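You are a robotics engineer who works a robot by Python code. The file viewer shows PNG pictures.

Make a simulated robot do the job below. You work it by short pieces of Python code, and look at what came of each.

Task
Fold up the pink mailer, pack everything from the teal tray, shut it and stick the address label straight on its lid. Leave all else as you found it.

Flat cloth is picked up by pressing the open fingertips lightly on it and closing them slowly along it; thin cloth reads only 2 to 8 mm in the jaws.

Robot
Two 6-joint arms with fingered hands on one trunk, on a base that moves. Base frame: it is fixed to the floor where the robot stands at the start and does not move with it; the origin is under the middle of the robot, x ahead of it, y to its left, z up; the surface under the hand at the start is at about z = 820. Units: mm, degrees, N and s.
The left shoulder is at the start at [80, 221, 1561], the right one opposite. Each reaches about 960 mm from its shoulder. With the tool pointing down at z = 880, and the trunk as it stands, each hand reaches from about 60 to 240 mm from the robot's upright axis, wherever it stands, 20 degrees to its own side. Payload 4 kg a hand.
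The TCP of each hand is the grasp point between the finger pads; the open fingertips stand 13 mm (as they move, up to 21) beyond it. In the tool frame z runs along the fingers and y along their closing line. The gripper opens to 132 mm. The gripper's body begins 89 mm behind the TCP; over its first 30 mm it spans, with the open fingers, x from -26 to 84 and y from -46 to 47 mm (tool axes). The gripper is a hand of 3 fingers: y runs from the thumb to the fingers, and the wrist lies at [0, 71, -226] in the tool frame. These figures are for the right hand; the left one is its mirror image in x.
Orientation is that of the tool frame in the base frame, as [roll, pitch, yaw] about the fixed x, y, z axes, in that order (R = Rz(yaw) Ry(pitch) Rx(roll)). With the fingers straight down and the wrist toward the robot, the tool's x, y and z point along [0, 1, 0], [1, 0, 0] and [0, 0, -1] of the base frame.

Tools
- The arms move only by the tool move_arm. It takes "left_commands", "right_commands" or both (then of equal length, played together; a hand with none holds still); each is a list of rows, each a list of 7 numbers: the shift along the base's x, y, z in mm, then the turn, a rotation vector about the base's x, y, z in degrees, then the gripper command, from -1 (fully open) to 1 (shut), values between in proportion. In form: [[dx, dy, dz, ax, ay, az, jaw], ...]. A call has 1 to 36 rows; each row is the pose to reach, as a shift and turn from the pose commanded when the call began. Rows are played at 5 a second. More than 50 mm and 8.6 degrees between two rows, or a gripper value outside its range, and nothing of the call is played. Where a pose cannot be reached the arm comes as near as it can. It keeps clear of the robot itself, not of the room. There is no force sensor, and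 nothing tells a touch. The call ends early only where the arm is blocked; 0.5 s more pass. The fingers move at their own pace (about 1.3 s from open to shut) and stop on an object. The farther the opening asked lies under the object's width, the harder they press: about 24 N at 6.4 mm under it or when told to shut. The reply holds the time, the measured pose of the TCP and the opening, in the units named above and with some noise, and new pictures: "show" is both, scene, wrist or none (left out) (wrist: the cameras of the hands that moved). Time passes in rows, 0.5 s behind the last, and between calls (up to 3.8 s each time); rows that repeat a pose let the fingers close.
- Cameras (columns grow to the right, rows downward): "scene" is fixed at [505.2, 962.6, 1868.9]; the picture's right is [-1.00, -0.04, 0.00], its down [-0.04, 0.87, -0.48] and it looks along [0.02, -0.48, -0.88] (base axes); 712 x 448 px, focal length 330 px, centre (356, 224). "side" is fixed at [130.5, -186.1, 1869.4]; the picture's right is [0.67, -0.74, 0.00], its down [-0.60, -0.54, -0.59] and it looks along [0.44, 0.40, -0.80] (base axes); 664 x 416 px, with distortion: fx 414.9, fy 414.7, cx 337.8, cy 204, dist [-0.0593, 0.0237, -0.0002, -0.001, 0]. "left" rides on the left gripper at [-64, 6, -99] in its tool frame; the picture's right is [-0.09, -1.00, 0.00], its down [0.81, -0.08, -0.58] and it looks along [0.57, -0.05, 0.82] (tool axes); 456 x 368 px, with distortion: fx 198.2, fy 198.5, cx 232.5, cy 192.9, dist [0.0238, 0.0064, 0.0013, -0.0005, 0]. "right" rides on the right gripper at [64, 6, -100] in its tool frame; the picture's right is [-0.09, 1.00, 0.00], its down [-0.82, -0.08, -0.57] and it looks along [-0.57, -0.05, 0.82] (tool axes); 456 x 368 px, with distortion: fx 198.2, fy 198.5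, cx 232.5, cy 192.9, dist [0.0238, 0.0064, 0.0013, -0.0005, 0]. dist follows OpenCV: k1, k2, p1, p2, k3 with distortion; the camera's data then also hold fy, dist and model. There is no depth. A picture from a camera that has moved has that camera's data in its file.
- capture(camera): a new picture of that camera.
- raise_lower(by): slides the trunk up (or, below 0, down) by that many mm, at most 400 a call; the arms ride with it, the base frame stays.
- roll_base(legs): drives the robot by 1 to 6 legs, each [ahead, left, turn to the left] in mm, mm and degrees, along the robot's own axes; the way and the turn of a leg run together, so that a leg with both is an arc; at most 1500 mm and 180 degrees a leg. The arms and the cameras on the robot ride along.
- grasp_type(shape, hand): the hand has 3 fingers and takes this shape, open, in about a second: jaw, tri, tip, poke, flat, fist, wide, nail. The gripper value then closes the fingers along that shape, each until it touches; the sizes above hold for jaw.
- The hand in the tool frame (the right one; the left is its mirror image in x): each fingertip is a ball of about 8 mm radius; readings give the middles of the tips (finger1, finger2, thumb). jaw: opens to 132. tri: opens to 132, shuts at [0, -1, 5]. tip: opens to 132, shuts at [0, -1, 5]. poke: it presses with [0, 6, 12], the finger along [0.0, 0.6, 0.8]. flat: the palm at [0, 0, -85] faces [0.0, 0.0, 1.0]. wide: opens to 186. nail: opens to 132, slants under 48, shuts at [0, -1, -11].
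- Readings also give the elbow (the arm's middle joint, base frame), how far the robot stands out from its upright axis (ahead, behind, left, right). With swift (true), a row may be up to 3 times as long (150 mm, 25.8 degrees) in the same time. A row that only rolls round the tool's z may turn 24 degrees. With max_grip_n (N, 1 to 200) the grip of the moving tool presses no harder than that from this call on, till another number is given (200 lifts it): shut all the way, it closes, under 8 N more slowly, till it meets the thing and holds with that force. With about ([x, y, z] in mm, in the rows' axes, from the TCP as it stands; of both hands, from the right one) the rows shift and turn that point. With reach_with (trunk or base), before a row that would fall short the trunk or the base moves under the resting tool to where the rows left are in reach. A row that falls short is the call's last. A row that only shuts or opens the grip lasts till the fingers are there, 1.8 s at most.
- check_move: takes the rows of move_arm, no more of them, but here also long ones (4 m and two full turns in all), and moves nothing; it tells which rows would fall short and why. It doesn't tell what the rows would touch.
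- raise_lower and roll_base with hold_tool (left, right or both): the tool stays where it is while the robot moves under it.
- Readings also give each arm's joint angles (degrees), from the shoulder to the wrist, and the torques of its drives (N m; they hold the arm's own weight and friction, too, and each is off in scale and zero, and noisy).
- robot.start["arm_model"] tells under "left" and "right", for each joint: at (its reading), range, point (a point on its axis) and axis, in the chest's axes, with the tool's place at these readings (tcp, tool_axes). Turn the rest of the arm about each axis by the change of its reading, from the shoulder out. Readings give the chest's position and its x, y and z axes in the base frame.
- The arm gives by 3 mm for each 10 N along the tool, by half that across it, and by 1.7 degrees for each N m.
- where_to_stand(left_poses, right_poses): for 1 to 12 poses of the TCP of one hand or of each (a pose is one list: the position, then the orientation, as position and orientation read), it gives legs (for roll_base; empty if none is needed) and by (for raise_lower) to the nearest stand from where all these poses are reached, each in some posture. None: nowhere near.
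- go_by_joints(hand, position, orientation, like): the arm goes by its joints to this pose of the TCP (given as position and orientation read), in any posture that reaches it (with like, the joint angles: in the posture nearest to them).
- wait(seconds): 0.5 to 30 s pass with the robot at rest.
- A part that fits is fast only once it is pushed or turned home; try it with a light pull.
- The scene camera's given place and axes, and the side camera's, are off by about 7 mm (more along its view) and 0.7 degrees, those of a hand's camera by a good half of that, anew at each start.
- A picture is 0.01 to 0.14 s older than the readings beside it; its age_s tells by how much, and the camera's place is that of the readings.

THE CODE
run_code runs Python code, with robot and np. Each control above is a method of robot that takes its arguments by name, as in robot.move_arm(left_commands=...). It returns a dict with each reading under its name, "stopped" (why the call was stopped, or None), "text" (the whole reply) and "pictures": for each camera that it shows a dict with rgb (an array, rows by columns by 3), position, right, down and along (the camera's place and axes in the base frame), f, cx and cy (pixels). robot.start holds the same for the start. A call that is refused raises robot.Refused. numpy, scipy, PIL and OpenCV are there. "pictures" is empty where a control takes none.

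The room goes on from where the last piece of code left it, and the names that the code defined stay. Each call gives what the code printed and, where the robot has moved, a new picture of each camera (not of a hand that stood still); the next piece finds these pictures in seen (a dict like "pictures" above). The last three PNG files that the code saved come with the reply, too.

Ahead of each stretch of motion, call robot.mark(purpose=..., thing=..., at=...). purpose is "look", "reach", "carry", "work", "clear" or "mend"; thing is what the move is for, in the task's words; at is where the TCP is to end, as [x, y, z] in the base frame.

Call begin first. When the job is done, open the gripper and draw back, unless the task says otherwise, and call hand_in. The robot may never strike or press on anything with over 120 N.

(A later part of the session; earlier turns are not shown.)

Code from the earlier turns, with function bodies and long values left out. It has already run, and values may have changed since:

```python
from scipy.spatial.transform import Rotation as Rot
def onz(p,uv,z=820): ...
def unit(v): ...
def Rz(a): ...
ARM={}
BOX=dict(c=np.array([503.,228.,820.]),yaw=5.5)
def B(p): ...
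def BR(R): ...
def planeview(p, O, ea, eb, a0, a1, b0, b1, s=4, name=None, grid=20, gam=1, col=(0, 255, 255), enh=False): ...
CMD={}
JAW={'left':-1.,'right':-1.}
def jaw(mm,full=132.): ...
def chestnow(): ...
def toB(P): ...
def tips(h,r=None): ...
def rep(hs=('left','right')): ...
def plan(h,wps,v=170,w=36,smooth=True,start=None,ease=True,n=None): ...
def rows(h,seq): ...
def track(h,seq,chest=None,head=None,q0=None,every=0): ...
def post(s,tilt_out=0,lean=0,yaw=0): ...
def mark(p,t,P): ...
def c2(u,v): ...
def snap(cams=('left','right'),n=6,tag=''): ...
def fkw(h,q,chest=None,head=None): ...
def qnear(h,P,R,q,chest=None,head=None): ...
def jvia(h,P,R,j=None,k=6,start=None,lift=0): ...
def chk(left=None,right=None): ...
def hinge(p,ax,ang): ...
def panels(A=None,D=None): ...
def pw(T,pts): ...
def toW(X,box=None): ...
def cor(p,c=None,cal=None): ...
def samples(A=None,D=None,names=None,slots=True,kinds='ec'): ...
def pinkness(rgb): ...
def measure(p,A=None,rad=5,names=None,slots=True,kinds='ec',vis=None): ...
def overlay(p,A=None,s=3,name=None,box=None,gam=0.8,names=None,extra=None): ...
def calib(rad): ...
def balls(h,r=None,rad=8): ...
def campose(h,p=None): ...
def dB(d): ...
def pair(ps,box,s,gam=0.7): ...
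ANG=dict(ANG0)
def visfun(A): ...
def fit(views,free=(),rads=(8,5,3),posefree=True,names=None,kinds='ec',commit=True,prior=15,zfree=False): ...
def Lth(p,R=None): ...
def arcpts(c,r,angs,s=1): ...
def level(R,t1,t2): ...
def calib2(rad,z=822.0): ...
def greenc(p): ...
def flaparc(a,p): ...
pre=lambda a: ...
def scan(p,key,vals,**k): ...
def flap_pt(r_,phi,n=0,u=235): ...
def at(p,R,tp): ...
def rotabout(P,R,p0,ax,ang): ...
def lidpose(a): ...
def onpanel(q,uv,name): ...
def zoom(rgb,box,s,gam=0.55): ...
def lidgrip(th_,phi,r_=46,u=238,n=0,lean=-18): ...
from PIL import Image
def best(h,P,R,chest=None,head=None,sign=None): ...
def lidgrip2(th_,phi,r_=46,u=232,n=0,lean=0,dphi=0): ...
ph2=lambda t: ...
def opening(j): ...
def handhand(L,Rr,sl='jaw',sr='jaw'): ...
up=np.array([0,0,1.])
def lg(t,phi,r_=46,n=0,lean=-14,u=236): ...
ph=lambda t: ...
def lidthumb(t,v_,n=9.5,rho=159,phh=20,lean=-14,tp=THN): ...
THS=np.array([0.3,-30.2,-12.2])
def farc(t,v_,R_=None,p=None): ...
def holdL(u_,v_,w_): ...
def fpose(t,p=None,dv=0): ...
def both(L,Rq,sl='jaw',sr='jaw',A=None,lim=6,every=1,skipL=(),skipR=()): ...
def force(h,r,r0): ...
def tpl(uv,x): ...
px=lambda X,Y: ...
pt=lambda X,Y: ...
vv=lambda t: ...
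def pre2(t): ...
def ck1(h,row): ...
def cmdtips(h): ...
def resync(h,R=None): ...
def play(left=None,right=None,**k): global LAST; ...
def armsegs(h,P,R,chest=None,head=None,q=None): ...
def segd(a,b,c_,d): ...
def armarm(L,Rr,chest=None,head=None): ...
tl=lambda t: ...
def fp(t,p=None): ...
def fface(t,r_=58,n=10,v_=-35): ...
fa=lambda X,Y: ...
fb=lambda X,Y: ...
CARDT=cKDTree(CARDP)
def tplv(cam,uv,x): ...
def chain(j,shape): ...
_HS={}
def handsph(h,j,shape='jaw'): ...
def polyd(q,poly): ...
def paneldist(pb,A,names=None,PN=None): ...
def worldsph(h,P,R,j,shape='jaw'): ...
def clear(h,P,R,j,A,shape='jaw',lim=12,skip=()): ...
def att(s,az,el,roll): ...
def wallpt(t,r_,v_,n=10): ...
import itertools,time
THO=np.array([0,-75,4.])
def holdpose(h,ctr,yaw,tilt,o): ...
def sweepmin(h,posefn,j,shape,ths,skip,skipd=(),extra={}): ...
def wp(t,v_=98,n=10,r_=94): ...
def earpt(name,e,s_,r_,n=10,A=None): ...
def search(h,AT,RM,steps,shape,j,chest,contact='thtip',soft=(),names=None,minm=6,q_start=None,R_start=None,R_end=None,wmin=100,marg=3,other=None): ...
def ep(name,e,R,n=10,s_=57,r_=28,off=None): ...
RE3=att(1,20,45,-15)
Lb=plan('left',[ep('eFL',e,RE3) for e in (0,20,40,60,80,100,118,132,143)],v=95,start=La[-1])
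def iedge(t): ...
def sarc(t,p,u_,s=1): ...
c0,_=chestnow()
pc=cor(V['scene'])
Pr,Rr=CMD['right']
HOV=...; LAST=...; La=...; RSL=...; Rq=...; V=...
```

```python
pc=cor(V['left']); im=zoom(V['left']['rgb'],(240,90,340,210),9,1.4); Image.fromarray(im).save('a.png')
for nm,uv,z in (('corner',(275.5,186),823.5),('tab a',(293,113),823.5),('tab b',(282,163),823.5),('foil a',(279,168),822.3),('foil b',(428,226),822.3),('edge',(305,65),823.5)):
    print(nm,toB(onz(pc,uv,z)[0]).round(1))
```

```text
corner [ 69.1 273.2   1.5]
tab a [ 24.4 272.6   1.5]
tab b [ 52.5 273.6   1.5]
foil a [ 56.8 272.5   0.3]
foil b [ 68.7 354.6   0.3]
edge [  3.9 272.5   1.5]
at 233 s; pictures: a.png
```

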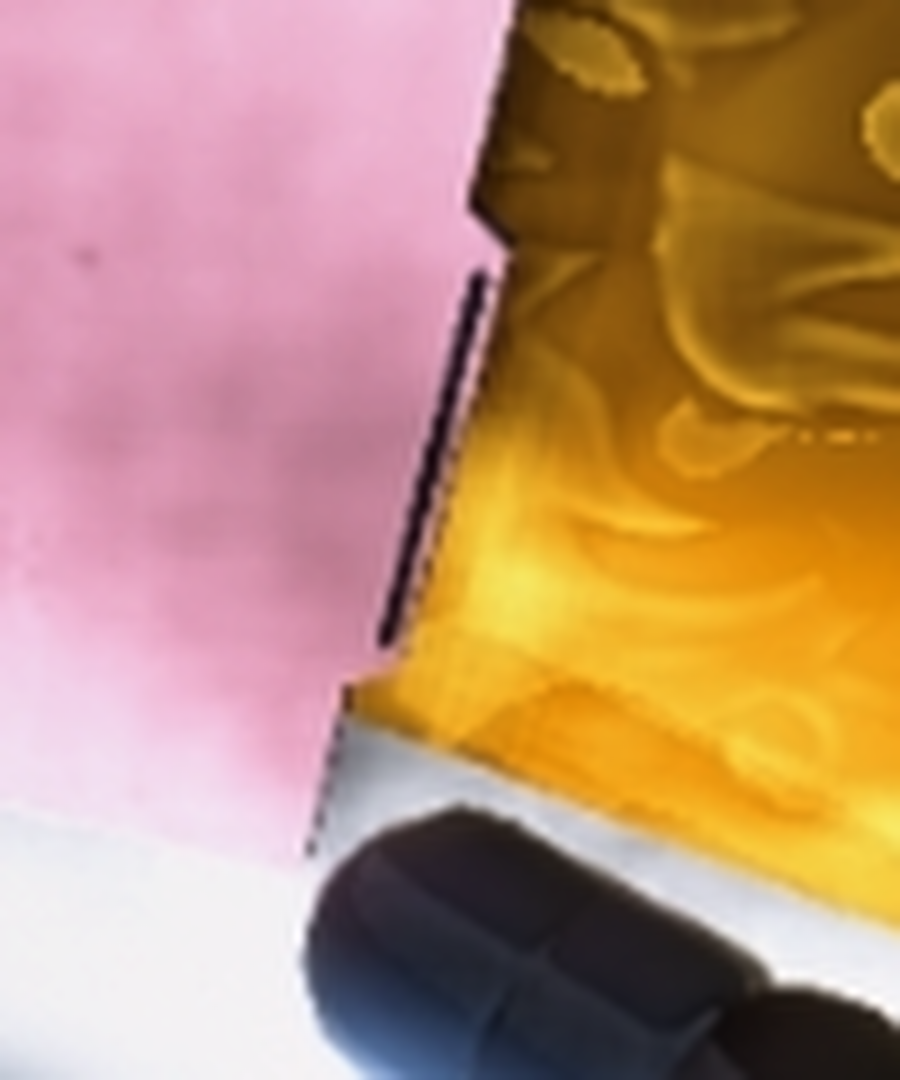

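```python
Ph,Rh=holdpose('right',(42,-128,-6),90,0,132)
Rq=plan('right',[(Ph,Rh,-1)],v=35)
La=plan('left',[(*at((62.5,283,8.5),RSL,THS),None)],n=len(Rq))
La+=plan('left',[(*at((62.5,267.5,8.5),RSL,THS),None)],start=La[-1],n=4,ease=False)
if chk(La,Rq):
    mark('work','left inner wall of the pink mailer',La[-1][0]); play(La,Rq); rep()
    print('holder',force('right',LAST,HOV),'scoop',force('left',LAST,HOV))
    V=snap(('left','right','scene','side'),4)
    fit([V['right'],V['scene'],V['left'],V['side']],free=('oL','iL'),rads=(8,6,4,3),commit=False)
    overlay(V['left'],ANG,2,'a.png')
```

```text
check: ok
t 235.2 stopped None chest [42.1, 202.3, 1541.4]
left tcpB [ 60.8 240.   10.5] err [-1.4  5.1  2. ] [ 1.  -0.2 -0.1] open 44.4 nail
   tips tool [[-12.5, 28.7, -11.1], [12.2, 28.5, -10.5], [0.4, -34.1, -11.1]] 
   tips box [[48.1, 217.2, 31.1], [72.8, 217.2, 30.6], [61.3, 275.8, 8.6]]
   q [1.7, 7.5, 0.0, 70.6, -19.2, -80.7, -79.5] tau [-6.39, 7.85, -1.31, 4.85, 2.79, 0.42, -0.1]
right tcpB [  42.4 -124.2   11.9] err [ 0.4  3.3 13.4] [ 0.2 -0.3 -0.1] open 131.8 nail
   tips tool [[12.7, 73.8, 4.1], [-11.6, 73.9, 6.4], [0.2, -76.6, 4.4]] 
   tips box [[29.9, -50.3, 8.4], [54.2, -50.3, 6.2], [42.1, -200.8, 6.8]]
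   q [-18.0, 17.8, 0.0, 54.8, -39.2, -82.3, -71.8] tau [-1.81, 5.33, 0.7, -0.23, 1.8, 2.41, 0.83]
holder [  7.9   3.5 -33. ] scoop [ -0.7 -12.3  -6.6]
fit n [83, 342, 23, 354] med 0.23 c [517.77 222.11 822.  ] yaw 14.40 {'oL': 2.9, 'iL': -18.3}
at 235 s; pictures: scene, right, left, side, a.png
```

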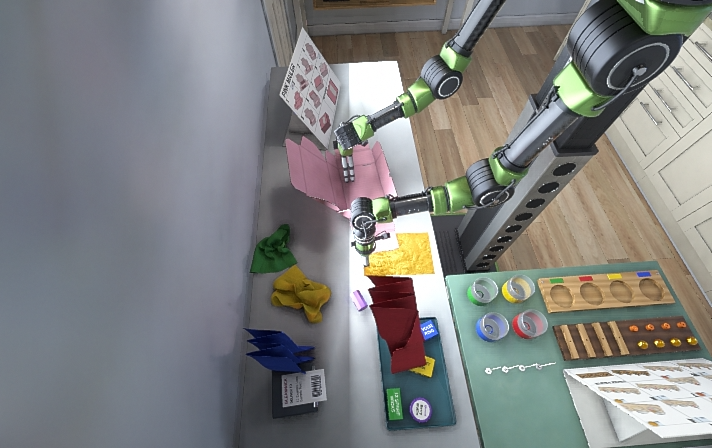

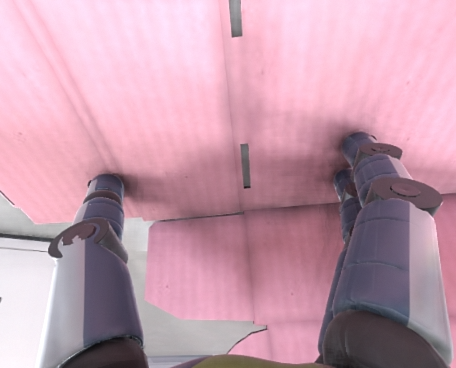

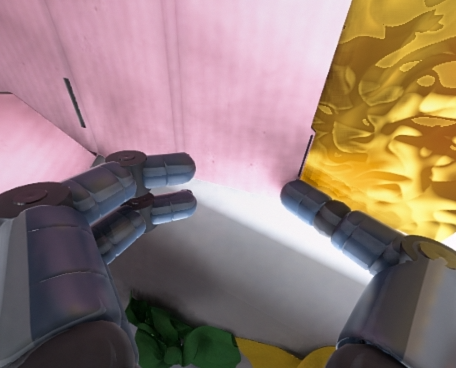

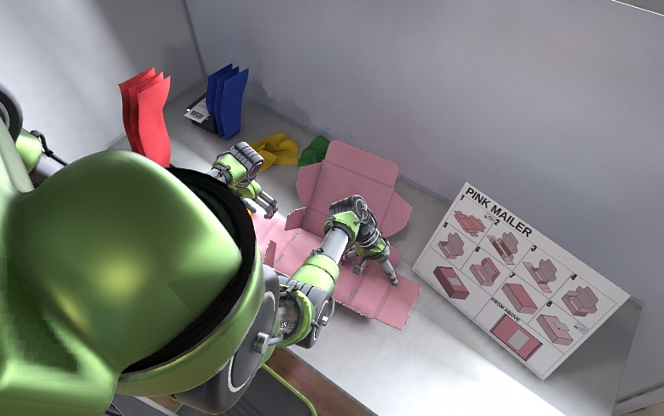

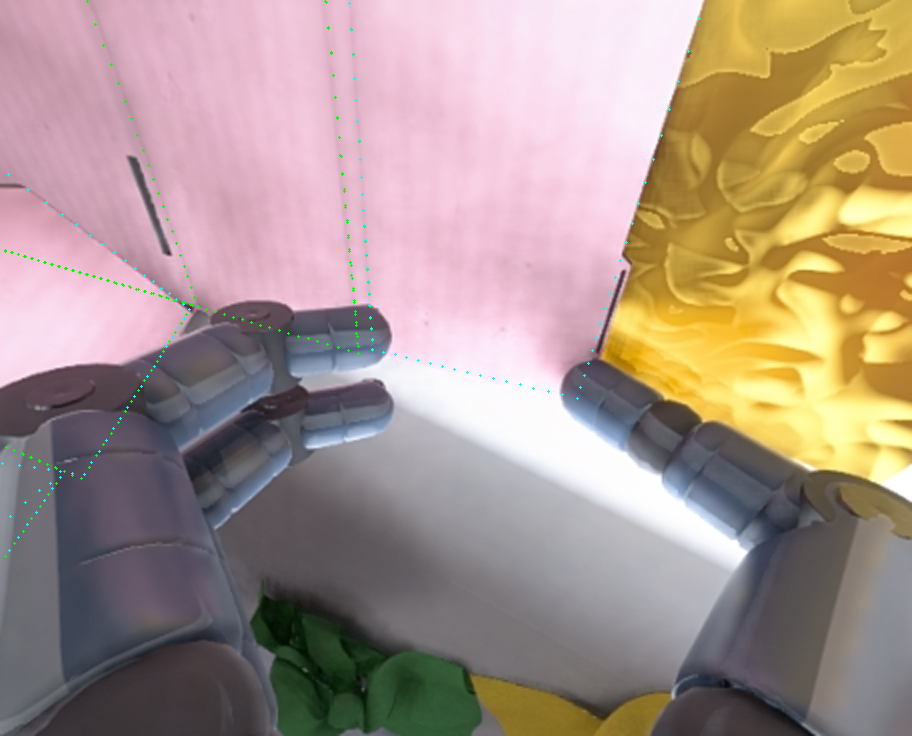

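```python
def sarc2(t,u_,s=1,p0=8.0):
    p=np.interp(t,[0,15,30,50,70,90,105,125],[p0,p0,p0-0.5,6.5,5.5,5,8,14]); n=np.interp(t,[0,70,90,105,125],[0,0,2,4,3]); a=np.radians(t)
    return sarc(t,p,u_,s)+[0,s*n*np.sin(a),-n*np.cos(a)]
La=[(*at(sarc2(t,62.5),RSL,THS),jaw(42)) for t in (1,3.5,7,12,18,26,35,45,56,67,78,89,100,110,117)]
print(clear('left',*La[-1],{**ANG,'sL':58,'iL':58},'nail',15))
if chk(La):
    mark('work','left inner wall of the pink mailer',La[-1][0]); play(La); rep(('left',))
    V=snap(('left','right','scene','side'),4)
```

```text
thtip/iL:-1 f2tip/eBL:4 th2/iL:4 f1tip/eBL:7 f22/eBL:9 f12/eBL:11
check: ok
t 238.8 stopped None chest [45.1, 201.5, 1542.0]
left tcpB [ 61.4 143.1  73.4] err [-0.8 -1.2  2.7] [ 0.6 -0.4 -0.1] open 40.9 nail
   tips tool [[-12.5, 28.7, -11.1], [12.2, 28.5, -10.5], [0.1, -29.1, -12.5]] 
   tips box [[48.7, 120.5, 94.1], [73.4, 120.4, 93.7], [61.5, 174.7, 74.4]]
   q [-10.6, 8.6, 0.0, 80.1, -17.6, -94.3, -71.2] tau [-1.3, 7.63, -1.56, 4.14, -0.16, -0.36, -0.25]
at 239 s; pictures: scene, left, side
```

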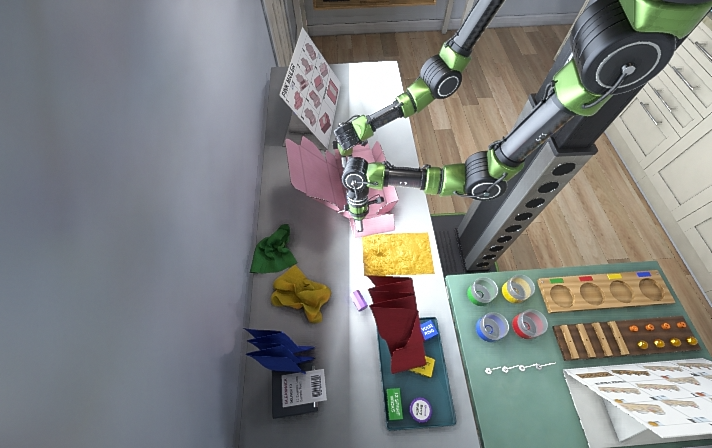

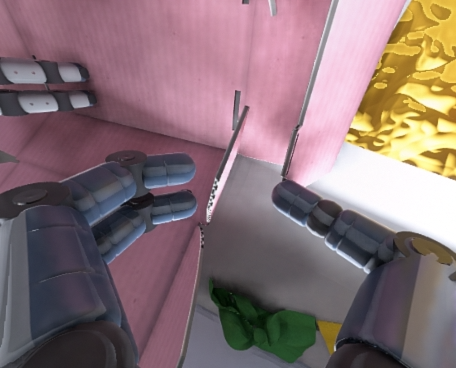

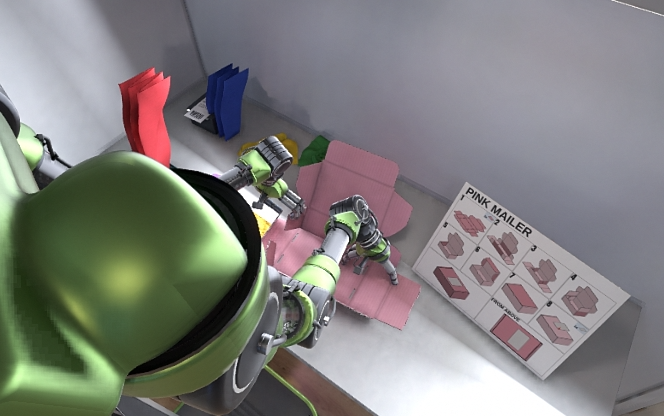

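```python
ANG.update(sL=57,iL=57,oL=0); fit([V['right'],V['scene'],V['left'],V['side']],free=('sL','iL'),rads=(8,6,4,3))
_chain=chain
def chain(j,shape):
    if shape!='wide': return _chain(j,shape)
    o=93*(1-j); ty=8+o/2; ch_=np.degrees(np.arcsin(min((ty-33)/104.3,1))); F=[np.array([33.,-92])]
    for l,a in ((46,ch_+10),(36,ch_-2),(23.5,ch_-17)): F.append(F[-1]+l*np.array([np.sin(np.radians(a)),np.cos(np.radians(a))]))
    F=np.array(F); return F,F*[-1,1]
_HS.clear(); jw=lambda o:1-o/93
print(chain(-1,'wide')[0].round(),chain(jw(157),'wide')[0].round())
AU={**ANG,'Bk':90,'F':90,'eBL':80,'eFL':80,'sL':22,'iL':22}
out=[]
for flip in (1,-1):
  for el in (25,35,45,55,65):
    for vt,wt in ((108,45),(108,58)):
        R=att(1,0,el,90*flip); F,_=chain(jw(160),'wide'); P,Rw=at((0,vt,wt),R,(0,0,F[-1][1]))
        ms=[(round(m),*np.round(q[[5,6]])) for m,q in (best('left',P,Rw,np.array([45,202,z]),sign=-1) for z in (1400,1480,1560))]
        print(flip,el,wt,ms,clear('left',P,Rw,jw(160),AU,'wide',lim=3))
```

```text
fit n [75, 269, 118, 325] med 0.25 c [517.88 222.48 822.  ] yaw 14.26 {'sL': 56.4, 'iL': 55.9}
[[ 33. -92.]
 [ 69. -63.]
 [ 91. -35.]
 [101. -13.]] [[ 33. -92.]
 [ 63. -57.]
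 [ 80. -26.]
 [ 86.  -3.]]
1 25 45 [(-1, -49.0, 173.0), (17, -46.0, 155.0), (39, -45.0, 133.0)] cam/iL:-16 f22/F:-5 f22/eFL:-4 th2/Bk:-3 th2/eBL:-2 f12/F:-1 f12/eFL:-0 f1tip/F:1 f2tip/F:1 thtip/Bk:1 f21/eFL:1 f21/F:2 f1tip/eFL:3
1 25 58 [(-4, -50.0, 176.0), (13, -46.0, 159.0), (35, -45.0, 137.0)] cam/iL:-13 f22/F:-4 f22/eFL:-3 th2/Bk:-3 th2/eBL:-2 f12/F:-1 f12/eFL:-0 f1tip/F:1 f2tip/F:1 thtip/Bk:1 f1tip/eFL:3
1 35 45 [(-5, -48.0, -177.0), (6, -41.0, 166.0), (28, -37.0, 144.0)] cam/iL:-8 f22/F:-6 f22/eFL:-6 f21/eFL:-3 th2/Bk:-3 th2/eBL:-3 f21/F:-2 f12/F:-1 f12/eFL:-0 f2tip/F:1 f1tip/F:1 thtip/Bk:1 f1tip/eFL:2
1 35 58 [(-3, -49.0, -175.0), (3, -42.0, 169.0), (24, -37.0, 148.0)] f22/F:-4 th2/Bk:-3 th2/eBL:-3 f22/eFL:-2 f12/F:-1 f12/eFL:-0 f2tip/F:1 f1tip/F:1 thtip/Bk:1 cam/iL:2 f1tip/eFL:2
1 45 45 [(4, -49.0, -168.0), (-8, -39.0, 180.0), (12, -31.0, 160.0)] f21/eFL:-7 f21/F:-7 f22/F:-7 f22/eFL:-5 th2/Bk:-4 th2/eBL:-4 f12/F:-0 f12/eFL:0 th1/eBL:0 thtip/Bk:1 f2tip/F:1 f1tip/F:1 th1/Bk:1 f1tip/eFL:2
1 45 58 [(6, -51.0, -166.0), (-6, -41.0, -178.0), (8, -32.0, 164.0)] th2/Bk:-4 th2/eBL:-4 f22/F:-3 f12/F:-0 f12/eFL:0 f22/eFL:1 thtip/Bk:1 f2tip/F:1 f1tip/F:1 f1tip/eFL:2 th1/eBL:3 th2/lid:3 th1/Bk:3 th2/dL:3
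1 55 45 [(13, -52.0, -159.0), (6, -40.0, -166.0), (-7, -28.0, -179.0)] f21/F:-8 body/dL:-7 f22/F:-7 f21/eFL:-6 th2/Bk:-5 th2/eBL:-5 th1/eBL:-4 th1/Bk:-3 f22/eFL:-2 th0/dL:-1 f12/F:-0 f12/eFL:0 thtip/Bk:1 f2tip/F:1 f1tip/F:1 th1/dL:1 f1tip/eFL:2
1 55 58 [(14, -54.0, -158.0), (7, -42.0, -165.0), (-4, -30.0, -176.0)] body/dL:-7 th2/Bk:-5 th2/eBL:-4 th0/dL:-4 f22/F:-3 f12/F:-0 f12/eFL:0 th2/lid:0 th2/dL:0 th1/dL:1 thtip/Bk:1 f2tip/F:1 f1tip/F:1 th1/Bk:1 f1tip/eFL:2 th1/eBL:2
1 65 45 [(20, -57.0, -152.0), (18, -44.0, -154.0), (14, -31.0, -158.0)] body/dL:-21 th0/dL:-13 th1/eBL:-8 f21/F:-7 th1/Bk:-7 f22/F:-7 th2/Bk:-7 th2/eBL:-6 th1/dL:-5 neck/dL:-3 f21/eFL:-1 f12/F:-0 f12/eFL:-0 th1/lid:1 f2tip/F:1 thtip/Bk:1 f1tip/F:1 f1tip/eFL:2 f22/eFL:2 th2/lid:2 f11/eFL:2
1 65 58 [(20, -60.0, -152.0), (18, -46.0, -154.0), (15, -33.0, -157.0)] body/dL:-21 th0/dL:-13 th1/dL:-5 th2/Bk:-5 f22/F:-3 th2/eBL:-3 neck/dL:-3 th2/lid:-2 th2/dL:-2 f12/F:-0 f12/eFL:-0 th1/lid:1 f2tip/F:1 thtip/Bk:1 f1tip/F:1 th1/Bk:1 f1tip/eFL:2 th1/eBL:3
-1 25 45 [(-13, -128.0, -8.0), (-4, -119.0, -24.0), (-99, 0.0, 0.0)] f12/Bk:-5 f12/eBL:-4 th2/F:-3 th2/eFL:-2 f22/Bk:-1 f22/eBL:-0 f1tip/Bk:1 thtip/F:1 f2tip/Bk:1 f11/eBL:1 f11/Bk:2 f2tip/eBL:3
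-1 25 58 [(-14, -129.0, -5.0), (-6, -121.0, -21.0), (-99, 0.0, 0.0)] f12/Bk:-4 f12/eBL:-3 th2/F:-3 th2/eFL:-2 f12/lid:-2 f12/dL:-1 f22/Bk:-1 f22/eBL:-0 f1tip/Bk:1 thtip/F:1 f2tip/Bk:1 f1tip/lid:2 f2tip/eBL:3
-1 35 45 [(-14, -129.0, 1.0), (-4, -119.0, -13.0), (11, -104.0, -29.0)] f12/Bk:-6 f12/eBL:-6 f11/eBL:-3 th2/F:-3 th2/eFL:-3 f11/Bk:-2 f22/Bk:-1 f22/eBL:-0 thtip/F:1 f2tip/Bk:1 f1tip/Bk:1 f12/lid:2 f2tip/eBL:2 cam/dL:2 f11/dL:3 f12/dL:3
-1 35 58 [(-15, -130.0, 3.0), (-6, -121.0, -11.0), (7, -108.0, -26.0)] f12/Bk:-4 th2/F:-3 th2/eFL:-3 f12/lid:-3 f12/dL:-2 f12/eBL:-1 f22/Bk:-1 f22/eBL:-0 thtip/F:1 f2tip/Bk:1 f1tip/Bk:1 f11/dL:1 f2tip/eBL:2 cam/dL:2 f1tip/lid:3
-1 45 45 [(-15, -130.0, 9.0), (-5, -120.0, -4.0), (8, -107.0, -16.0)] f11/eBL:-7 f11/Bk:-7 f12/Bk:-7 f12/eBL:-5 th2/F:-4 th2/eFL:-4 f11/dL:-2 f12/lid:-2 f12/dL:-1 f22/Bk:-0 f10/dL:-0 f22/eBL:0 th1/eFL:0 f2tip/Bk:1 f1tip/Bk:1 thtip/F:1 f11/lid:1 th1/F:1 f2tip/eBL:2 cam/dL:3
-1 45 58 [(-16, -131.0, 11.0), (-7, -122.0, -2.0), (6, -109.0, -14.0)] f12/lid:-4 f12/dL:-4 th2/F:-4 th2/eFL:-4 f12/Bk:-3 f11/dL:-2 f10/dL:-1 f22/Bk:-0 f22/eBL:0 f12/eBL:1 f2tip/Bk:1 f1tip/Bk:1 thtip/F:1 f11/lid:1 f2tip/eBL:2 th1/eFL:2 cam/dL:3 th1/F:3
-1 55 45 [(-16, -131.0, 16.0), (-6, -121.0, 5.0), (7, -108.0, -5.0)] f10/dL:-11 f11/Bk:-8 body/dL:-7 f11/dL:-7 f12/Bk:-7 f11/eBL:-6 th2/F:-5 th2/eFL:-5 f12/lid:-5 f11/lid:-4 th1/eFL:-4 f12/dL:-4 th1/F:-3 f12/eBL:-2 f22/Bk:-0 f22/eBL:0 thtip/F:1 f1tip/Bk:1 f2tip/Bk:1 f2tip/eBL:2
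-1 55 58 [(-17, -132.0, 18.0), (-8, -123.0, 7.0), (5, -110.0, -3.0)] f10/dL:-12 body/dL:-7 f11/dL:-7 f12/lid:-6 f12/dL:-6 th2/F:-5 f11/lid:-4 th2/eFL:-4 f12/Bk:-3 f22/Bk:-0 f22/eBL:0 thtip/F:1 f1tip/Bk:1 f2tip/Bk:1 th1/F:1 th1/eFL:2 f2tip/eBL:2
-1 65 45 [(-18, -133.0, 23.0), (-7, -122.0, 13.0), (6, -109.0, 5.0)] body/dL:-21 f11/dL:-12 f11/lid:-10 f10/dL:-10 th1/eFL:-8 th1/F:-7 f11/Bk:-7 f12/Bk:-7 th2/F:-7 th2/eFL:-6 f12/lid:-5 f12/dL:-3 neck/dL:-3 f20/dL:-2 f11/eBL:-1 f22/Bk:-0 f22/eBL:-0 f1tip/Bk:1 thtip/F:1 f2tip/Bk:1 f2tip/eBL:2 f12/eBL:2 f21/eBL:2
-1 65 58 [(-19, -134.0, 25.0), (-9, -124.0, 15.0), (4, -111.0, 6.0)] body/dL:-21 f11/dL:-12 f11/lid:-10 f10/dL:-10 f12/lid:-7 f20/dL:-6 f12/dL:-5 th2/F:-5 th2/eFL:-3 f12/Bk:-3 neck/dL:-3 f22/Bk:-0 f22/eBL:-0 f1tip/Bk:1 thtip/F:1 f2tip/Bk:1 th1/F:1 f2tip/eBL:2 th1/eFL:2
at 239 s; pictures: none, as the robot has not moved
```

```python
def twopoint(h,Pa,Pb,da,db,gam):
    """digit da ('f1','f2','th') at box point Pa, digit db at Pb, spin gam about their line; returns P,R(box),j"""
    sx=1 if h=='right' else -1; D=np.linalg.norm(Pa-Pb); o=np.sqrt(max(D*D-144,1))-17; o=float(np.clip(o,0,132))
    tp={'f1':np.array([12*sx,8+o/2,5]),'f2':np.array([-12*sx,8+o/2,5]),'th':np.array([0,-9-o/2,4])}
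    a=unit(tp[da]-tp[db]); b=unit(np.array([0,0,1.])-a*a[2]); Mt=np.c_[a,b,np.cross(a,b)]
    A_=unit(Pa-Pb); B0=unit(np.array([0,0,-1.])+A_*A_[2]); B_=Rot.from_rotvec(A_*np.radians(gam)).apply(B0); R=np.c_[A_,B_,np.cross(A_,B_)]@Mt.T
    return Pa-R@tp[da],R,jaw(o),D
def evalC(h,Pf,r_,vt,gam,base,back,chest,ths=((53,15),(70,10),(90,10)),ear='eBR',flap='dR',A0=None):
    res=[]
    for t,n in ths:
        Pt=wallpt(t,r_,vt,n); p,R,j,D=twopoint(h,Pf,Pt,base,back,gam)
        if D>149.5: return None
        S=handsph(h,j,'jaw'); X=np.array([s[1] for s in S]); rr=np.array([s[2] for s in S]); nm=np.array([s[0] for s in S]); pb=p+X@R.T
        A={**(A0 or ANG),'Bk':t}; d=paneldist(pb,A,('Bk','lid','F','eF'+ear[2],flap))
        nb=np.isin(nm,[back+'tip',back+'2']); nf=np.isin(nm,[base+'tip',base+'2'])
        m_wall=min((d['Bk']-rr)[nb].min(),(d['lid']-rr)[nb].min())
        m_oth=min(min((d[k]-rr)[~nb].min() for k in ('Bk','lid')),min((d[k]-rr).min() for k in ('F','eF'+ear[2])),(pb[:,2]-rr-1.5)[~nf].min(),(CARDT.query(pb@Rz(BOX['yaw']).T+BOX['c'])[0]-rr).min()-20)
        if m_wall<-1.5 or m_oth<2: return None
        m_fl=(d[flap]-rr).min(); e=A[ear]
        while e<90 and (paneldist(pb,{**A,ear:e},(ear,))[ear]-rr).min()<-1: e+=10
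        m,q=best(h,B(p),BR(R),chest,None,sign=-1)
        if m<6: return None
        res.append((round(m),round(m_oth),round(m_fl),e,round(opening(j)),round(q[6]),round((p+R@ARM[h]['wr'])[1])))
    return res
ch,_=chestnow(); t0=time.time(); FOUND=[]
for base,back in (('f1','th'),('f2','th'),('th','f1'),('th','f2')):
  for r_ in (40,55,82):
    for Pf in ((-10,-60),(15,-40),(15,-75),(40,-30),(40,-65),(55,-10)):
        for gam in range(-70,71,10):
            x=evalC('right',np.array([*Pf,9.5]),r_,-104 if r_<70 else -99,gam,base,back,ch)
            if x: FOUND.append((base,back,r_,Pf,gam,x))
print(len(FOUND),time.time()-t0)
for f in sorted(FOUND,key=lambda f:max(x[3] for x in f[5])+max(0,-min(x[2] for x in f[5]))*5)[:25]: print(f)
```

```text
0 1.8901581764221191
at 239 s; pictures: none, as the robot has not moved
```

```python
def evalC2(h,Pf,Pt,t,gam,base,back,chest,ear='eBR',flap='dR'):
    p,R,j,D=twopoint(h,Pf,Pt,base,back,gam)
    S=handsph(h,j,'jaw'); X=np.array([s[1] for s in S]); rr=np.array([s[2] for s in S]); nm=np.array([s[0] for s in S]); pb=p+X@R.T
    A={**ANG,'Bk':t}; d=paneldist(pb,A,('Bk','lid','F','eF'+ear[2],flap))
    nb=np.char.startswith(nm,back[0])&(np.char.endswith(nm,'tip')|np.char.endswith(nm,'2')); nf=np.isin(nm,[base+'tip',base+'2'])
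    e=A[ear]
    while e<90 and (paneldist(pb,{**A,ear:e},(ear,))[ear]-rr).min()<-1: e+=10
    m,q=best(h,B(p),BR(R),chest,None,sign=-1)
    return dict(D=D,wall=min((d['Bk']-rr)[nb].min(),(d['lid']-rr)[nb].min()),wall2=min((d[k]-rr)[~nb].min() for k in ('Bk','lid')),F=min((d[k]-rr).min() for k in ('F','eF'+ear[2])),tab=(pb[:,2]-rr-1.5)[~nf].min(),card=(CARDT.query(pb@Rz(BOX['yaw']).T+BOX['c'])[0]-rr).min(),fl=(d[flap]-rr).min(),e=e,m=m,j7=q[6],wv=(p+R@ARM[h]['wr'])[1])
for base,back in (('f1','th'),('th','f2')):
  for Pf,r_ in (((15,-75),45),((40,-80),45),((40,-80),82)):
    for gam in (-60,-45,-30,30,45,60):
        o=[evalC2('right',np.array([*Pf,9.5]),wallpt(t,r_,-104,10),t,gam,base,back,ch) for t in (56,90)]
        print(base,Pf,r_,gam,' | '.join(' '.join('%s=%.0f'%kv for kv in x.items()) for x in o))
```

```text
f1 (15, -75) 45 -60 D=102 wall=-8 wall2=2 F=49 tab=2 card=77 fl=15 e=90 m=33 j7=121 wv=-246 | D=86 wall=-6 wall2=0 F=31 tab=5 card=97 fl=7 e=90 m=39 j7=100 wv=-224
f1 (15, -75) 45 -45 D=102 wall=-10 wall2=1 F=69 tab=17 card=92 fl=10 e=90 m=32 j7=140 wv=-205 | D=86 wall=-8 wall2=-5 F=50 tab=15 card=109 fl=-2 e=90 m=43 j7=99 wv=-180
f1 (15, -75) 45 -30 D=102 wall=-9 wall2=0 F=74 tab=12 card=104 fl=6 e=90 m=-0 j7=-172 wv=-155 | D=86 wall=-8 wall2=-10 F=57 tab=12 card=119 fl=-7 e=90 m=58 j7=-69 wv=-128
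f1 (15, -75) 45 30 D=102 wall=-10 wall2=-7 F=82 tab=-11 card=118 fl=9 e=0 m=26 j7=-101 wv=65 | D=86 wall=-1 wall2=-11 F=76 tab=-9 card=122 fl=10 e=0 m=22 j7=-84 wv=84
f1 (15, -75) 45 45 D=102 wall=-7 wall2=-10 F=83 tab=-16 card=118 fl=14 e=0 m=-99 j7=0 wv=106 | D=86 wall=0 wall2=-20 F=74 tab=-14 card=122 fl=16 e=0 m=-99 j7=0 wv=119
f1 (15, -75) 45 60 D=102 wall=-3 wall2=-11 F=84 tab=-19 card=118 fl=18 e=0 m=-99 j7=0 wv=135 | D=86 wall=0 wall2=-35 F=82 tab=-17 card=122 fl=20 e=0 m=-99 j7=0 wv=142
f1 (40, -80) 45 -60 D=78 wall=-8 wall2=2 F=41 tab=0 card=70 fl=13 e=90 m=31 j7=114 wv=-240 | D=64 wall=-7 wall2=-0 F=13 tab=2 card=99 fl=6 e=90 m=20 j7=80 wv=-202
f1 (40, -80) 45 -45 D=78 wall=-10 wall2=0 F=62 tab=17 card=89 fl=9 e=90 m=41 j7=131 wv=-197 | D=64 wall=-10 wall2=-5 F=33 tab=11 card=112 fl=-1 e=90 m=-4 j7=54 wv=-154
f1 (40, -80) 45 -30 D=78 wall=-9 wall2=-1 F=86 tab=12 card=102 fl=5 e=90 m=12 j7=-160 wv=-146 | D=64 wall=-10 wall2=-7 F=50 tab=12 card=121 fl=-5 e=90 m=41 j7=-19 wv=-100
f1 (40, -80) 45 30 D=78 wall=-10 wall2=-8 F=102 tab=-10 card=118 fl=7 e=0 m=15 j7=-89 wv=70 | D=64 wall=-2 wall2=-12 F=64 tab=-7 card=122 fl=10 e=0 m=-99 j7=0 wv=100
f1 (40, -80) 45 45 D=78 wall=-6 wall2=-11 F=104 tab=-15 card=118 fl=12 e=0 m=-99 j7=0 wv=109 | D=64 wall=0 wall2=-28 F=83 tab=-11 card=122 fl=15 e=0 m=-99 j7=0 wv=129
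f1 (40, -80) 45 60 D=78 wall=-2 wall2=-13 F=106 tab=-18 card=118 fl=16 e=0 m=-99 j7=0 wv=136 | D=64 wall=0 wall2=-28 F=106 tab=-14 card=122 fl=19 e=0 m=-99 j7=0 wv=145
f1 (40, -80) 82 -60 D=109 wall=-5 wall2=10 F=37 tab=10 card=53 fl=-10 e=0 m=23 j7=93 wv=-247 | D=91 wall=-7 wall2=7 F=9 tab=3 card=98 fl=-9 e=0 m=11 j7=56 wv=-197
f1 (40, -80) 82 -45 D=109 wall=-7 wall2=8 F=48 tab=16 card=81 fl=-9 e=0 m=46 j7=95 wv=-203 | D=91 wall=-8 wall2=4 F=20 tab=6 card=128 fl=-8 e=0 m=-10 j7=36 wv=-145
f1 (40, -80) 82 -30 D=109 wall=-10 wall2=6 F=68 tab=12 card=108 fl=-9 e=0 m=40 j7=84 wv=-151 | D=91 wall=-9 wall2=2 F=25 tab=9 card=133 fl=-7 e=0 m=11 j7=1 wv=-88
f1 (40, -80) 82 30 D=109 wall=-9 wall2=-1 F=74 tab=-9 card=123 fl=1 e=0 m=23 j7=-83 wv=71 | D=91 wall=-8 wall2=-11 F=13 tab=-4 card=133 fl=1 e=0 m=-99 j7=0 wv=112
f1 (40, -80) 82 45 D=109 wall=-10 wall2=-7 F=73 tab=-13 card=123 fl=1 e=0 m=-99 j7=0 wv=110 | D=91 wall=-3 wall2=-12 F=52 tab=-7 card=133 fl=1 e=0 m=-99 j7=0 wv=137
f1 (40, -80) 82 60 D=109 wall=-6 wall2=-11 F=87 tab=-17 card=123 fl=1 e=0 m=-99 j7=0 wv=136 | D=91 wall=0 wall2=-36 F=91 tab=-9 card=133 fl=1 e=0 m=-99 j7=0 wv=148
th (15, -75) 45 -60 D=102 wall=-9 wall2=2 F=64 tab=11 card=67 fl=7 e=90 m=-99 j7=0 wv=-284 | D=86 wall=-9 wall2=-2 F=37 tab=8 card=99 fl=-5 e=90 m=28 j7=-49 wv=-269
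th (15, -75) 45 -45 D=102 wall=-9 wall2=1 F=68 tab=18 card=92 fl=7 e=90 m=21 j7=-30 wv=-243 | D=86 wall=-10 wall2=-6 F=45 tab=13 card=112 fl=-3 e=90 m=28 j7=-28 wv=-225
th (15, -75) 45 -30 D=102 wall=-9 wall2=1 F=72 tab=22 card=105 fl=6 e=90 m=19 j7=-13 wv=-193 | D=86 wall=-9 wall2=-9 F=56 tab=18 card=121 fl=-7 e=90 m=27 j7=-9 wv=-173
th (15, -75) 45 30 D=102 wall=-10 wall2=-11 F=81 tab=11 card=118 fl=10 e=0 m=-99 j7=0 wv=27 | D=86 wall=-0 wall2=-40 F=74 tab=19 card=122 fl=12 e=0 m=-99 j7=0 wv=39
th (15, -75) 45 45 D=102 wall=-7 wall2=-12 F=82 tab=7 card=118 fl=14 e=0 m=-99 j7=0 wv=67 | D=86 wall=0 wall2=-37 F=78 tab=15 card=122 fl=17 e=0 m=-99 j7=0 wv=74
th (15, -75) 45 60 D=102 wall=-2 wall2=-45 F=83 tab=-8 card=118 fl=18 e=0 m=-99 j7=0 wv=96 | D=86 wall=0 wall2=-36 F=81 tab=-2 card=122 fl=21 e=0 m=-99 j7=0 wv=97
th (40, -80) 45 -60 D=78 wall=-9 wall2=2 F=71 tab=9 card=75 fl=8 e=90 m=-99 j7=0 wv=-281 | D=64 wall=-8 wall2=-2 F=30 tab=3 card=105 fl=1 e=90 m=39 j7=-50 wv=-251
th (40, -80) 45 -45 D=78 wall=-9 wall2=0 F=79 tab=15 card=92 fl=8 e=90 m=25 j7=-31 wv=-238 | D=64 wall=-10 wall2=-6 F=35 tab=8 card=117 fl=-2 e=90 m=40 j7=-28 wv=-203
th (40, -80) 45 -30 D=78 wall=-9 wall2=0 F=83 tab=19 card=105 fl=5 e=90 m=23 j7=-13 wv=-187 | D=64 wall=-10 wall2=-7 F=45 tab=12 card=122 fl=-6 e=90 m=39 j7=-6 wv=-149
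th (40, -80) 45 30 D=78 wall=-9 wall2=-12 F=99 tab=11 card=118 fl=9 e=0 m=-99 j7=0 wv=30 | D=64 wall=-0 wall2=-47 F=87 tab=14 card=122 fl=13 e=0 m=-99 j7=0 wv=51
th (40, -80) 45 45 D=78 wall=-5 wall2=-17 F=102 tab=7 card=118 fl=14 e=0 m=-99 j7=0 wv=68 | D=64 wall=0 wall2=-43 F=94 tab=10 card=122 fl=17 e=0 m=-99 j7=0 wv=81
th (40, -80) 45 60 D=78 wall=-1 wall2=-45 F=105 tab=-9 card=118 fl=18 e=0 m=-99 j7=0 wv=95 | D=64 wall=0 wall2=-27 F=101 tab=-4 card=122 fl=21 e=0 m=-99 j7=0 wv=96
th (40, -80) 82 -60 D=109 wall=-5 wall2=10 F=78 tab=10 card=81 fl=-9 e=0 m=8 j7=-60 wv=-277 | D=91 wall=-7 wall2=6 F=14 tab=1 card=127 fl=-8 e=0 m=51 j7=-58 wv=-233
th (40, -80) 82 -45 D=109 wall=-8 wall2=8 F=80 tab=15 card=100 fl=-9 e=0 m=29 j7=-36 wv=-233 | D=91 wall=-9 wall2=4 F=17 tab=5 card=133 fl=-8 e=0 m=57 j7=-33 wv=-180
th (40, -80) 82 -30 D=109 wall=-10 wall2=7 F=86 tab=19 card=114 fl=-9 e=0 m=29 j7=-17 wv=-180 | D=91 wall=-10 wall2=3 F=21 tab=8 card=133 fl=-6 e=0 m=59 j7=-3 wv=-123
th (40, -80) 82 30 D=109 wall=-9 wall2=-10 F=99 tab=19 card=123 fl=1 e=0 m=7 j7=51 wv=41 | D=91 wall=-7 wall2=-14 F=78 tab=8 card=133 fl=1 e=0 m=24 j7=77 wv=76
th (40, -80) 82 45 D=109 wall=-10 wall2=-12 F=102 tab=15 card=123 fl=1 e=0 m=-99 j7=0 wv=80 | D=91 wall=-2 wall2=-40 F=93 tab=6 card=133 fl=1 e=0 m=-99 j7=0 wv=102
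th (40, -80) 82 60 D=109 wall=-6 wall2=-17 F=105 tab=8 card=123 fl=1 e=0 m=-99 j7=0 wv=106 | D=91 wall=0 wall2=-34 F=103 tab=2 card=129 fl=1 e=0 m=-99 j7=0 wv=113
at 239 s; pictures: none, as the robot has not moved
```

```python
ANG.update(sL=22,iL=22)
AT=[(az,el,ro) for az in (-40,-20,0,20,40,60) for el in (15,30,45,60,75) for ro in range(-90,91,15)]; RMr=np.array([att(-1,*a) for a in AT])
print(att(-1,0,68,0).round(2),post(-1,22,0,90).round(2),att(-1,0,20,90)[:,1])
ch,_=chestnow(); ES=(0,25,50,75,100,122,143); nms=('Bk','lid','eBR','dR','F','eFR')
for shape,j in (('nail',jaw(42)),):
    for s_,r_ in ((57,28),(50,45),(38,55)):
        st=[(earpt('eBR',e,s_,r_),{**ANG,'eBR':e},('eBR',)) for e in ES]
        print('B',shape,s_,r_,search('right',AT,RMr,st,shape,j,ch,soft=(),names=nms,R_start=post(-1,0,0,90)))
        st=[(earpt('eFR',e,s_,r_),{**ANG,'eBR':74,'eFR':e},('eFR',)) for e in ES]
        print('F',shape,s_,r_,search('right',AT,RMr,st,shape,j,ch,names=nms,R_end=post(-1,22,0,90)))
```

```text
[[-1.    0.    0.  ]
 [ 0.    0.93  0.37]
 [ 0.    0.37 -0.93]] [[-1.    0.    0.  ]
 [ 0.    0.93  0.37]
 [ 0.    0.37 -0.93]] [-1.  0.  0.]
B nail 57 28 (40, [((-40, 75, 15), 32), ((-40, 75, 15), 30), ((-40, 75, 15), 31), ((-40, 75, 15), 33), ((-40, 75, 15), 37), ((-40, 75, 15), 40), ((-40, 75, 15), 43)])
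F nail 57 28 (25, [((20, 60, -15), 22), ((20, 60, -15), 21), ((20, 60, -15), 20), ((20, 60, -15), 19), ((20, 60, -15), 18), ((20, 60, -15), 18), ((20, 60, -15), 18)])
B nail 50 45 (27, [((-20, 75, 15), 40), ((-20, 75, 15), 49), ((-20, 75, 15), 48), ((-20, 75, 15), 46), ((-20, 75, 15), 44), ((-20, 75, 15), 44), ((-20, 75, 15), 45)])
F nail 50 45 (18, [((20, 45, 15), 43), ((20, 45, 15), 42), ((20, 45, 15), 40), ((20, 45, 15), 40), ((20, 45, 15), 40), ((20, 45, 15), 40), ((20, 45, 15), 41)])
B nail 38 55 (25, [((-20, 60, 0), 22), ((-20, 60, 0), 33), ((-20, 60, 0), 40), ((-20, 60, 0), 37), ((-20, 60, 0), 36), ((-20, 60, 0), 36), ((-20, 60, 0), 37)])
F nail 38 55 (18, [((20, 45, 15), 42), ((20, 45, 15), 41), ((20, 45, 15), 40), ((20, 45, 15), 39), ((20, 45, 15), 39), ((20, 45, 15), 39), ((20, 45, 15), 40)])
at 239 s; pictures: none, as the robot has not moved
```

```python
def lastrow(h): return CMD[h]+(JAW[h],)
PL,RL=holdpose('left',(0,95,-3),90,0,132); PL1,_=holdpose('left',(0,95,22),90,0,132); PL2,_=holdpose('left',(5,108,100),90,0,132)
def th_at(p,R=None): return at(p,RSL if R is None else R,THS)
La=plan('left',[(*th_at(sarc(100,0,62.5)+[0,4,0]),None),(*th_at(sarc(80,-4,60)+[0,5,0]),None),(*th_at((52,228,95)),None),(PL2+dB((18,45,14)),BR(post(1,10,0,90)),jaw(100)),(PL2,RL,-1),(PL1,RL,-1),(PL,RL,-1,45)],v=150)
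RE=att(-1,-28,72,15); ER=np.array([1.0,-0.5,1.0])
def ep(name,e,R,n=10,s_=55,r_=36):
    P,Rw=at(earpt(name,e,s_,r_,n),R,THS); return (P+ER,Rw,jaw(42))
Pr,Rr=CMD['right']
Rq=plan('right',[(Pr+[0,0,22],None,None,60),(Pr+dB((15,-22,85)),None,jaw(80)),(*at((100,-200,80),RE,THS),jaw(42)),(*at(earpt('eBR',0,72,50,24),RE,THS),None),ep('eBR',0,RE,16)],v=140)
for e in (0,30,60,90,120,140): print(e,clear('right',*ep('eBR',e,RE),{**ANG,'eBR':e},'nail',10),handhand((PL,RL,-1),ep('eBR',e,RE),'jaw','nail'),armarm((PL,RL),ep('eBR',e,RE)))
Rq0=[lastrow('right')]*(len(La)-6)+Rq
both(La,Rq0,'nail','nail',lim=8); print(min(armarm(a,b) for a,b in zip(La+[La[-1]]*30,Rq0))); track('left',La); track('right',Rq)
```

```text
0 thtip/eBR:-0 th2/eBR:0 th1/card:1 th1/eBR:3 th0/card:5 (106, 'wrist', 'wrist') 192
30 thtip/eBR:0 th2/eBR:2 (100, 'wrist', 'wrist') 192
60 thtip/eBR:0 th2/eBR:3 (85, 'wrist', 'wrist') 181
90 thtip/eBR:0 th2/eBR:4 (63, 'wrist', 'wrist') 159
120 thtip/eBR:0 th2/eBR:3 (37, 'wrist', 'wrist') 134
140 thtip/eBR:0 th2/eBR:2 th1/eBR:8 (22, 'wrist', 'wrist') 118
hand-hand min (0, 'wrist', 'wrist') row 9 of 23
  left 10 f1tip/base:6 f2tip/base:6 thtip/oL:6 f1tip/table:8 f2tip/table:8 thtip/table:8
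  left 11 f1tip/base:-5 f2tip/base:-5 thtip/oL:-5 f1tip/table:-3 f2tip/table:-3 thtip/table:-3 f12/base:1 f22/base:1 th2/oL:1 f12/table:2 f22/table:2 th2/table:2
  left 12 f1tip/table:-10 f2tip/table:-10 thtip/table:-10 f1tip/base:-6 f2tip/base:-6 thtip/oL:-6 f12/base:-6 f22/base:-6 th2/oL:-6 f12/table:-5 f22/table:-5 th2/table:-5
  left 13 f1tip/table:-11 f2tip/table:-11 thtip/table:-11 f12/base:-7 f22/base:-7 th2/oL:-7 f12/table:-6 f22/table:-6 th2/table:-6 f1tip/base:-6 f2tip/base:-6 thtip/oL:-6
  right 0 f1tip/table:-14 f2tip/table:-14 thtip/table:-14 f12/table:-9 f22/table:-9 th2/iR:-9 th2/table:-9 f12/base:-9 f22/base:-9 th2/sR:-8 f1tip/base:-2 f2tip/base:-2 thtip/iR:-2 thtip/sR:-2 th2/oR:-2 thtip/oR:1
  right 8 f1tip/table:-10 f2tip/table:-10 thtip/table:-10 f1tip/base:-7 f2tip/base:-7 thtip/iR:-7 f12/base:-6 f22/base:-6 th2/iR:-6 thtip/sR:-6 th2/sR:-6 f12/table:-4 f22/table:-4 th2/table:-4 th2/oR:-1 thtip/oR:-0
  right 9 f1tip/base:1 f2tip/base:1 thtip/iR:1 thtip/sR:1 f1tip/table:2 f2tip/table:2 thtip/table:2 thtip/oR:4 f12/base:6 f22/base:6 th2/iR:6 th2/sR:6 f12/table:8 f22/table:8 th2/table:8
  right 19 th1/card:-4 th0/card:6
  right 20 th1/card:-16 th0/card:-13 th2/card:2 thtip/eBR:3 th2/eBR:6
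  right 21 th0/card:-3 th1/card:-1 f2tip/eBR:3 f22/eBR:7
  right 22 th1/card:3 th0/card:5 thtip/eBR:6 th2/eBR:6
90
left 14 rows, margin 2.2 max step 7.7 end [-29.  16.  56. -31. -98. -49.]
right 15 rows, margin 24.4 max step 12.4 end [  -6.   23.   50.  -16.  -54. -127.]
at 239 s; pictures: none, as the robot has not moved
```

```python
TH70=np.array([0,-44,4.])
for a_ in ((-20,55,15),(0,55,30),(0,45,30),(-15,50,30),(10,55,45),(0,40,45)):
    R=att(-1,*a_); print(a_,[round(best('right',*at(earpt('eBR',e,52,34),R,TH70),sign=-1)[0]) for e in (0,140)])
    for e,s_,n in ((0,84,16),(0,52,16),(0,52,10),(40,52,10),(80,52,10),(110,52,10),(140,52,10)):
        P,Rw=at(earpt('eBR',e,s_,34,n),R,TH70); t=clear('right',P,Rw,jaw(70),{**ANG,'eBR':e},'nail',8)
        t=' '.join(x for x in t.split() if not x.startswith('thtip/eBR'))
        if t: print('    ',e,s_,n,t)
```

```text
(-20, 55, 15) [35, 40]
     0 84 16 th1/card:-18 th0/card:-12 th2/card:-9 body/card:0 thtip/card:5
     0 52 16 th1/eBR:-1 th2/eBR:1 th1/card:6 th0/card:7
     0 52 10 th1/eBR:-7 th2/eBR:-5
     40 52 10 th2/eBR:1 th1/eBR:7
     80 52 10 th2/eBR:3
     110 52 10 th2/eBR:4
     140 52 10 th2/eBR:3
(0, 55, 30) [47, 47]
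     0 84 16 th1/card:-12 th2/card:-9 th0/card:-4 thtip/card:5
     0 52 16 th1/eBR:-6 th2/eBR:-3 th1/card:7
     0 52 10 th1/eBR:-9 th2/eBR:-9
     40 52 10 th2/eBR:1 th1/eBR:4
     80 52 10 th2/eBR:3
     110 52 10 th2/eBR:4
     140 52 10 th2/eBR:4
(0, 45, 30) [39, 48]
     0 84 16 th1/card:-15 th2/card:-11 th0/card:-9 thtip/card:5 body/card:7
     0 52 16 th1/eBR:-3 th1/card:-1 th2/eBR:-1 th0/card:1
     0 52 10 th2/eBR:-7 th1/eBR:-6 th1/card:3 th0/card:6
     40 52 10 th2/eBR:2
     80 52 10 th2/eBR:4
     110 52 10 th2/eBR:5
     140 52 10 th2/eBR:4
(-15, 50, 30) [25, 37]
     0 84 16 th1/card:-19 th0/card:-15 th2/card:-10 body/card:-1 thtip/card:5
     0 52 16 th1/eBR:-0 th2/eBR:2 th0/card:2 th1/card:3 body/card:8
     0 52 10 th1/eBR:-6 th2/eBR:-4 th1/card:5 th0/card:5
     40 52 10 th2/eBR:2
     80 52 10 th2/eBR:4
     110 52 10 th2/eBR:4
     140 52 10 th2/eBR:3
(10, 55, 45) [42, 56]
     0 84 16 th1/card:-9 th2/card:-8 th0/card:1 thtip/card:5
     0 52 16 th1/eBR:-8 th2/eBR:-4
     0 52 10 th2/eBR:-10 th1/eBR:-7
     40 52 10 th2/eBR:1 th1/eBR:3
     80 52 10 th2/eBR:3
     110 52 10 th2/eBR:4
     140 52 10 th2/eBR:4
(0, 40, 45) [14, 30]
     0 84 16 th1/card:-18 th0/card:-13 th2/card:-13 body/card:4 thtip/card:5
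     0 52 16 th1/card:-4 th0/card:-3 th1/eBR:-0 th2/eBR:1
     0 52 10 th2/eBR:-5 th1/eBR:-5 th1/card:-1 th0/card:2
     40 52 10 th2/eBR:2
     80 52 10 th2/eBR:4
     110 52 10 th2/eBR:4
     140 52 10 th2/eBR:3
at 239 s; pictures: none, as the robot has not moved
```

```python
def epr(e,R,n=10):
    s_=np.interp(e,[0,30,80],[42,44,53]); r_=np.interp(e,[0,30,80],[55,50,35]); P,Rw=at(earpt('eBR',e,s_,r_,n),R,THS); return (P+ER,Rw,jaw(42))
for a_ in ((-20,60,0),(-15,55,15),(0,50,30),(0,60,20)):
    R=att(-1,*a_); print(a_,[round(best('right',*epr(e,R)[:2],sign=-1)[0]) for e in (0,140)],armarm((PL,RL),epr(140,R)))
    for s_,r_,n in ((44,100,-14),(44,88,2),(43,76,14),(42,56,15)):
        print('    in',r_,clear('right',*at(earpt('eBR',0,s_,r_,n),R,THS),jaw(42),ANG,'nail',8))
    for e in (0,20,45,80,110,140):
        t=' '.join(x for x in clear('right',*epr(e,R),{**ANG,'eBR':e},'nail',8).split() if not x.startswith('thtip/eBR')); print('    ',e,t)
```

```text
(-20, 60, 0) [22, 37] 153
    in 100 
    in 88 th1/card:6
    in 76 f2tip/lid:-0 f2tip/dR:0 f22/lid:3 f22/dR:4 th1/card:6 thtip/eBR:7
    in 56 f2tip/lid:-1 f2tip/Bk:-0 f2tip/dR:-0 f22/lid:2 th1/card:3 f22/dR:3 f22/Bk:4 thtip/eBR:5 th2/eBR:5 f2tip/eBR:5 th0/card:6
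     0 th2/eBR:0 th1/card:2 f2tip/lid:4 f2tip/dR:4 f2tip/Bk:4 th0/card:6 th1/eBR:6 f22/lid:7 f22/dR:8
     20 th2/eBR:2 th1/card:3
     45 th2/eBR:4
     80 th2/eBR:5
     110 th2/eBR:4
     140 th2/eBR:3
(-15, 55, 15) [29, 43] 172
    in 100 
    in 88 th1/card:6 th0/card:8
    in 76 body/card:6 thtip/eBR:7 th0/card:7
    in 56 th0/card:5 thtip/eBR:5 th1/card:5 body/card:5 th2/eBR:6
     0 th2/eBR:1 th1/card:3 th0/card:4 th1/eBR:8
     20 th1/card:1 th2/eBR:2 th0/card:6
     45 th2/eBR:4
     80 th2/eBR:5
     110 th2/eBR:4
     140 th2/eBR:2
(0, 50, 30) [38, 51] 179
    in 100 th1/card:8
    in 88 th1/card:3 th0/card:4
    in 76 th0/card:2 th1/card:3 thtip/eBR:7
    in 56 th0/card:-0 th1/card:1 thtip/eBR:5 th2/eBR:5
     0 th1/card:-1 th0/card:-1 th2/eBR:0 th1/eBR:6
     20 th1/card:-1 th2/eBR:2 th0/card:5
     45 th2/eBR:4
     80 th2/eBR:5
     110 th2/eBR:5
     140 th2/eBR:3
(0, 60, 20) [39, 44] 149
    in 100 
    in 88 th1/card:5
    in 76 f2tip/lid:2 f2tip/dR:2 th1/card:3 f22/lid:6 f22/dR:6 th0/card:6 thtip/eBR:7 th2/eBR:8
    in 56 th1/card:1 f2tip/lid:1 f2tip/Bk:1 f2tip/dR:2 th2/eBR:4 th0/card:5 f22/lid:5 thtip/eBR:5 f22/Bk:5 f22/dR:6 f2tip/eBR:6 th1/eBR:6
     0 th2/eBR:-1 th1/card:1 th1/eBR:3 th0/card:6 f2tip/lid:6 f2tip/dR:6 f2tip/Bk:6
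     20 th2/eBR:1 th1/card:5
     45 th2/eBR:3
     80 th2/eBR:5
     110 th2/eBR:5
     140 th2/eBR:3
at 239 s; pictures: none, as the robot has not moved
```

```python
RE=att(-1,-15,55,15)
def einp(s_,r_,n): P,R=at(earpt('eBR',0,s_,r_,n),RE,THS); return (P+ER,R,jaw(42))
Rm=Rot.from_rotvec(0.5*Rot.from_matrix(RE@Rr.T).as_rotvec()).as_matrix()@Rr
Rq=plan('right',[(Pr+[0,0,24],None,None,70),(Pr+dB((15,-15,85)),Rm,jaw(80)),einp(44,102,-18),einp(44,88,2),einp(43,76,14),einp(42,56,15)],v=120)
Rq0=[lastrow('right')]*3+Rq
both(La[:10],Rq0,'nail','nail',lim=6,skipR=('table','base','iR','oR','sR')); print(min(armarm(a,b) for a,b in zip(La+[La[-1]]*30,Rq0)))
Rb=plan('right',[epr(e,RE) for e in (0,20,40,60,80,100,120,139)],v=95,start=Rq[-1])
if chk(La,Rq0+Rb):
    mark('reach','back right ear of the pink mailer',Rq[-1][0])
    if play(La,Rq0):
        rep(); V=snap(('left','right','scene','side'),4)
        fit([V['right'],V['scene'],V['left'],V['side']],free=('Bk','F','sL','iL'),rads=(8,6,4,3))
        overlay(V['right'],ANG,2,'a.png')
```

```text
hand-hand min (89, 'wrist', 'wrist') row 6 of 15
  right 12 th1/card:6
  right 13 body/card:3 th0/card:6
  right 14 th0/card:4 th1/card:5 body/card:5 thtip/eBR:5 th2/eBR:6
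180
check: ok
t 243.2 stopped None chest [46.0, 200.0, 1541.9]
left tcpB [-1.1 92.  12. ] err [-1.1 -2.5 10.5] [ 0.2 -0.4  0. ] open 131.7 nail
   tips tool [[-11.9, 73.7, 5.2], [11.9, 75.0, 5.5], [0.4, -77.2, 4.2]] 
   tips box [[-13.0, 18.3, 7.1], [10.8, 17.0, 7.0], [-0.7, 169.2, 7.4]]
   q [-30.1, 14.0, 0.0, 60.6, -30.6, -100.0, -49.7] tau [-2.18, 3.78, -1.51, -0.47, 1.1, 2.34, 0.38]
right tcpB [ 106.7 -130.6   45.2] err [-1.2  1.3  0.1] [-0.1 -0.3  0. ] open 42.4 nail
   tips tool [[11.3, 29.0, -10.9], [-11.9, 29.9, -10.6], [-0.1, -30.7, -11.8]] 
   tips box [[85.1, -121.5, 68.4], [105.0, -110.1, 72.1], [122.6, -158.5, 38.0]]
   q [-0.9, 29.0, 0.0, 43.2, -0.1, -61.5, -124.6] tau [-0.23, 19.31, 0.29, 6.78, 0.03, -0.06, 0.07]
fit n [135, 316, 80, 273] med 0.24 c [518.61 222.54 822.  ] yaw 14.26 {'Bk': 53.4, 'F': 67.6, 'sL': 28.1, 'iL': 26.4}
at 243 s; pictures: scene, right, left, side, a.png
```

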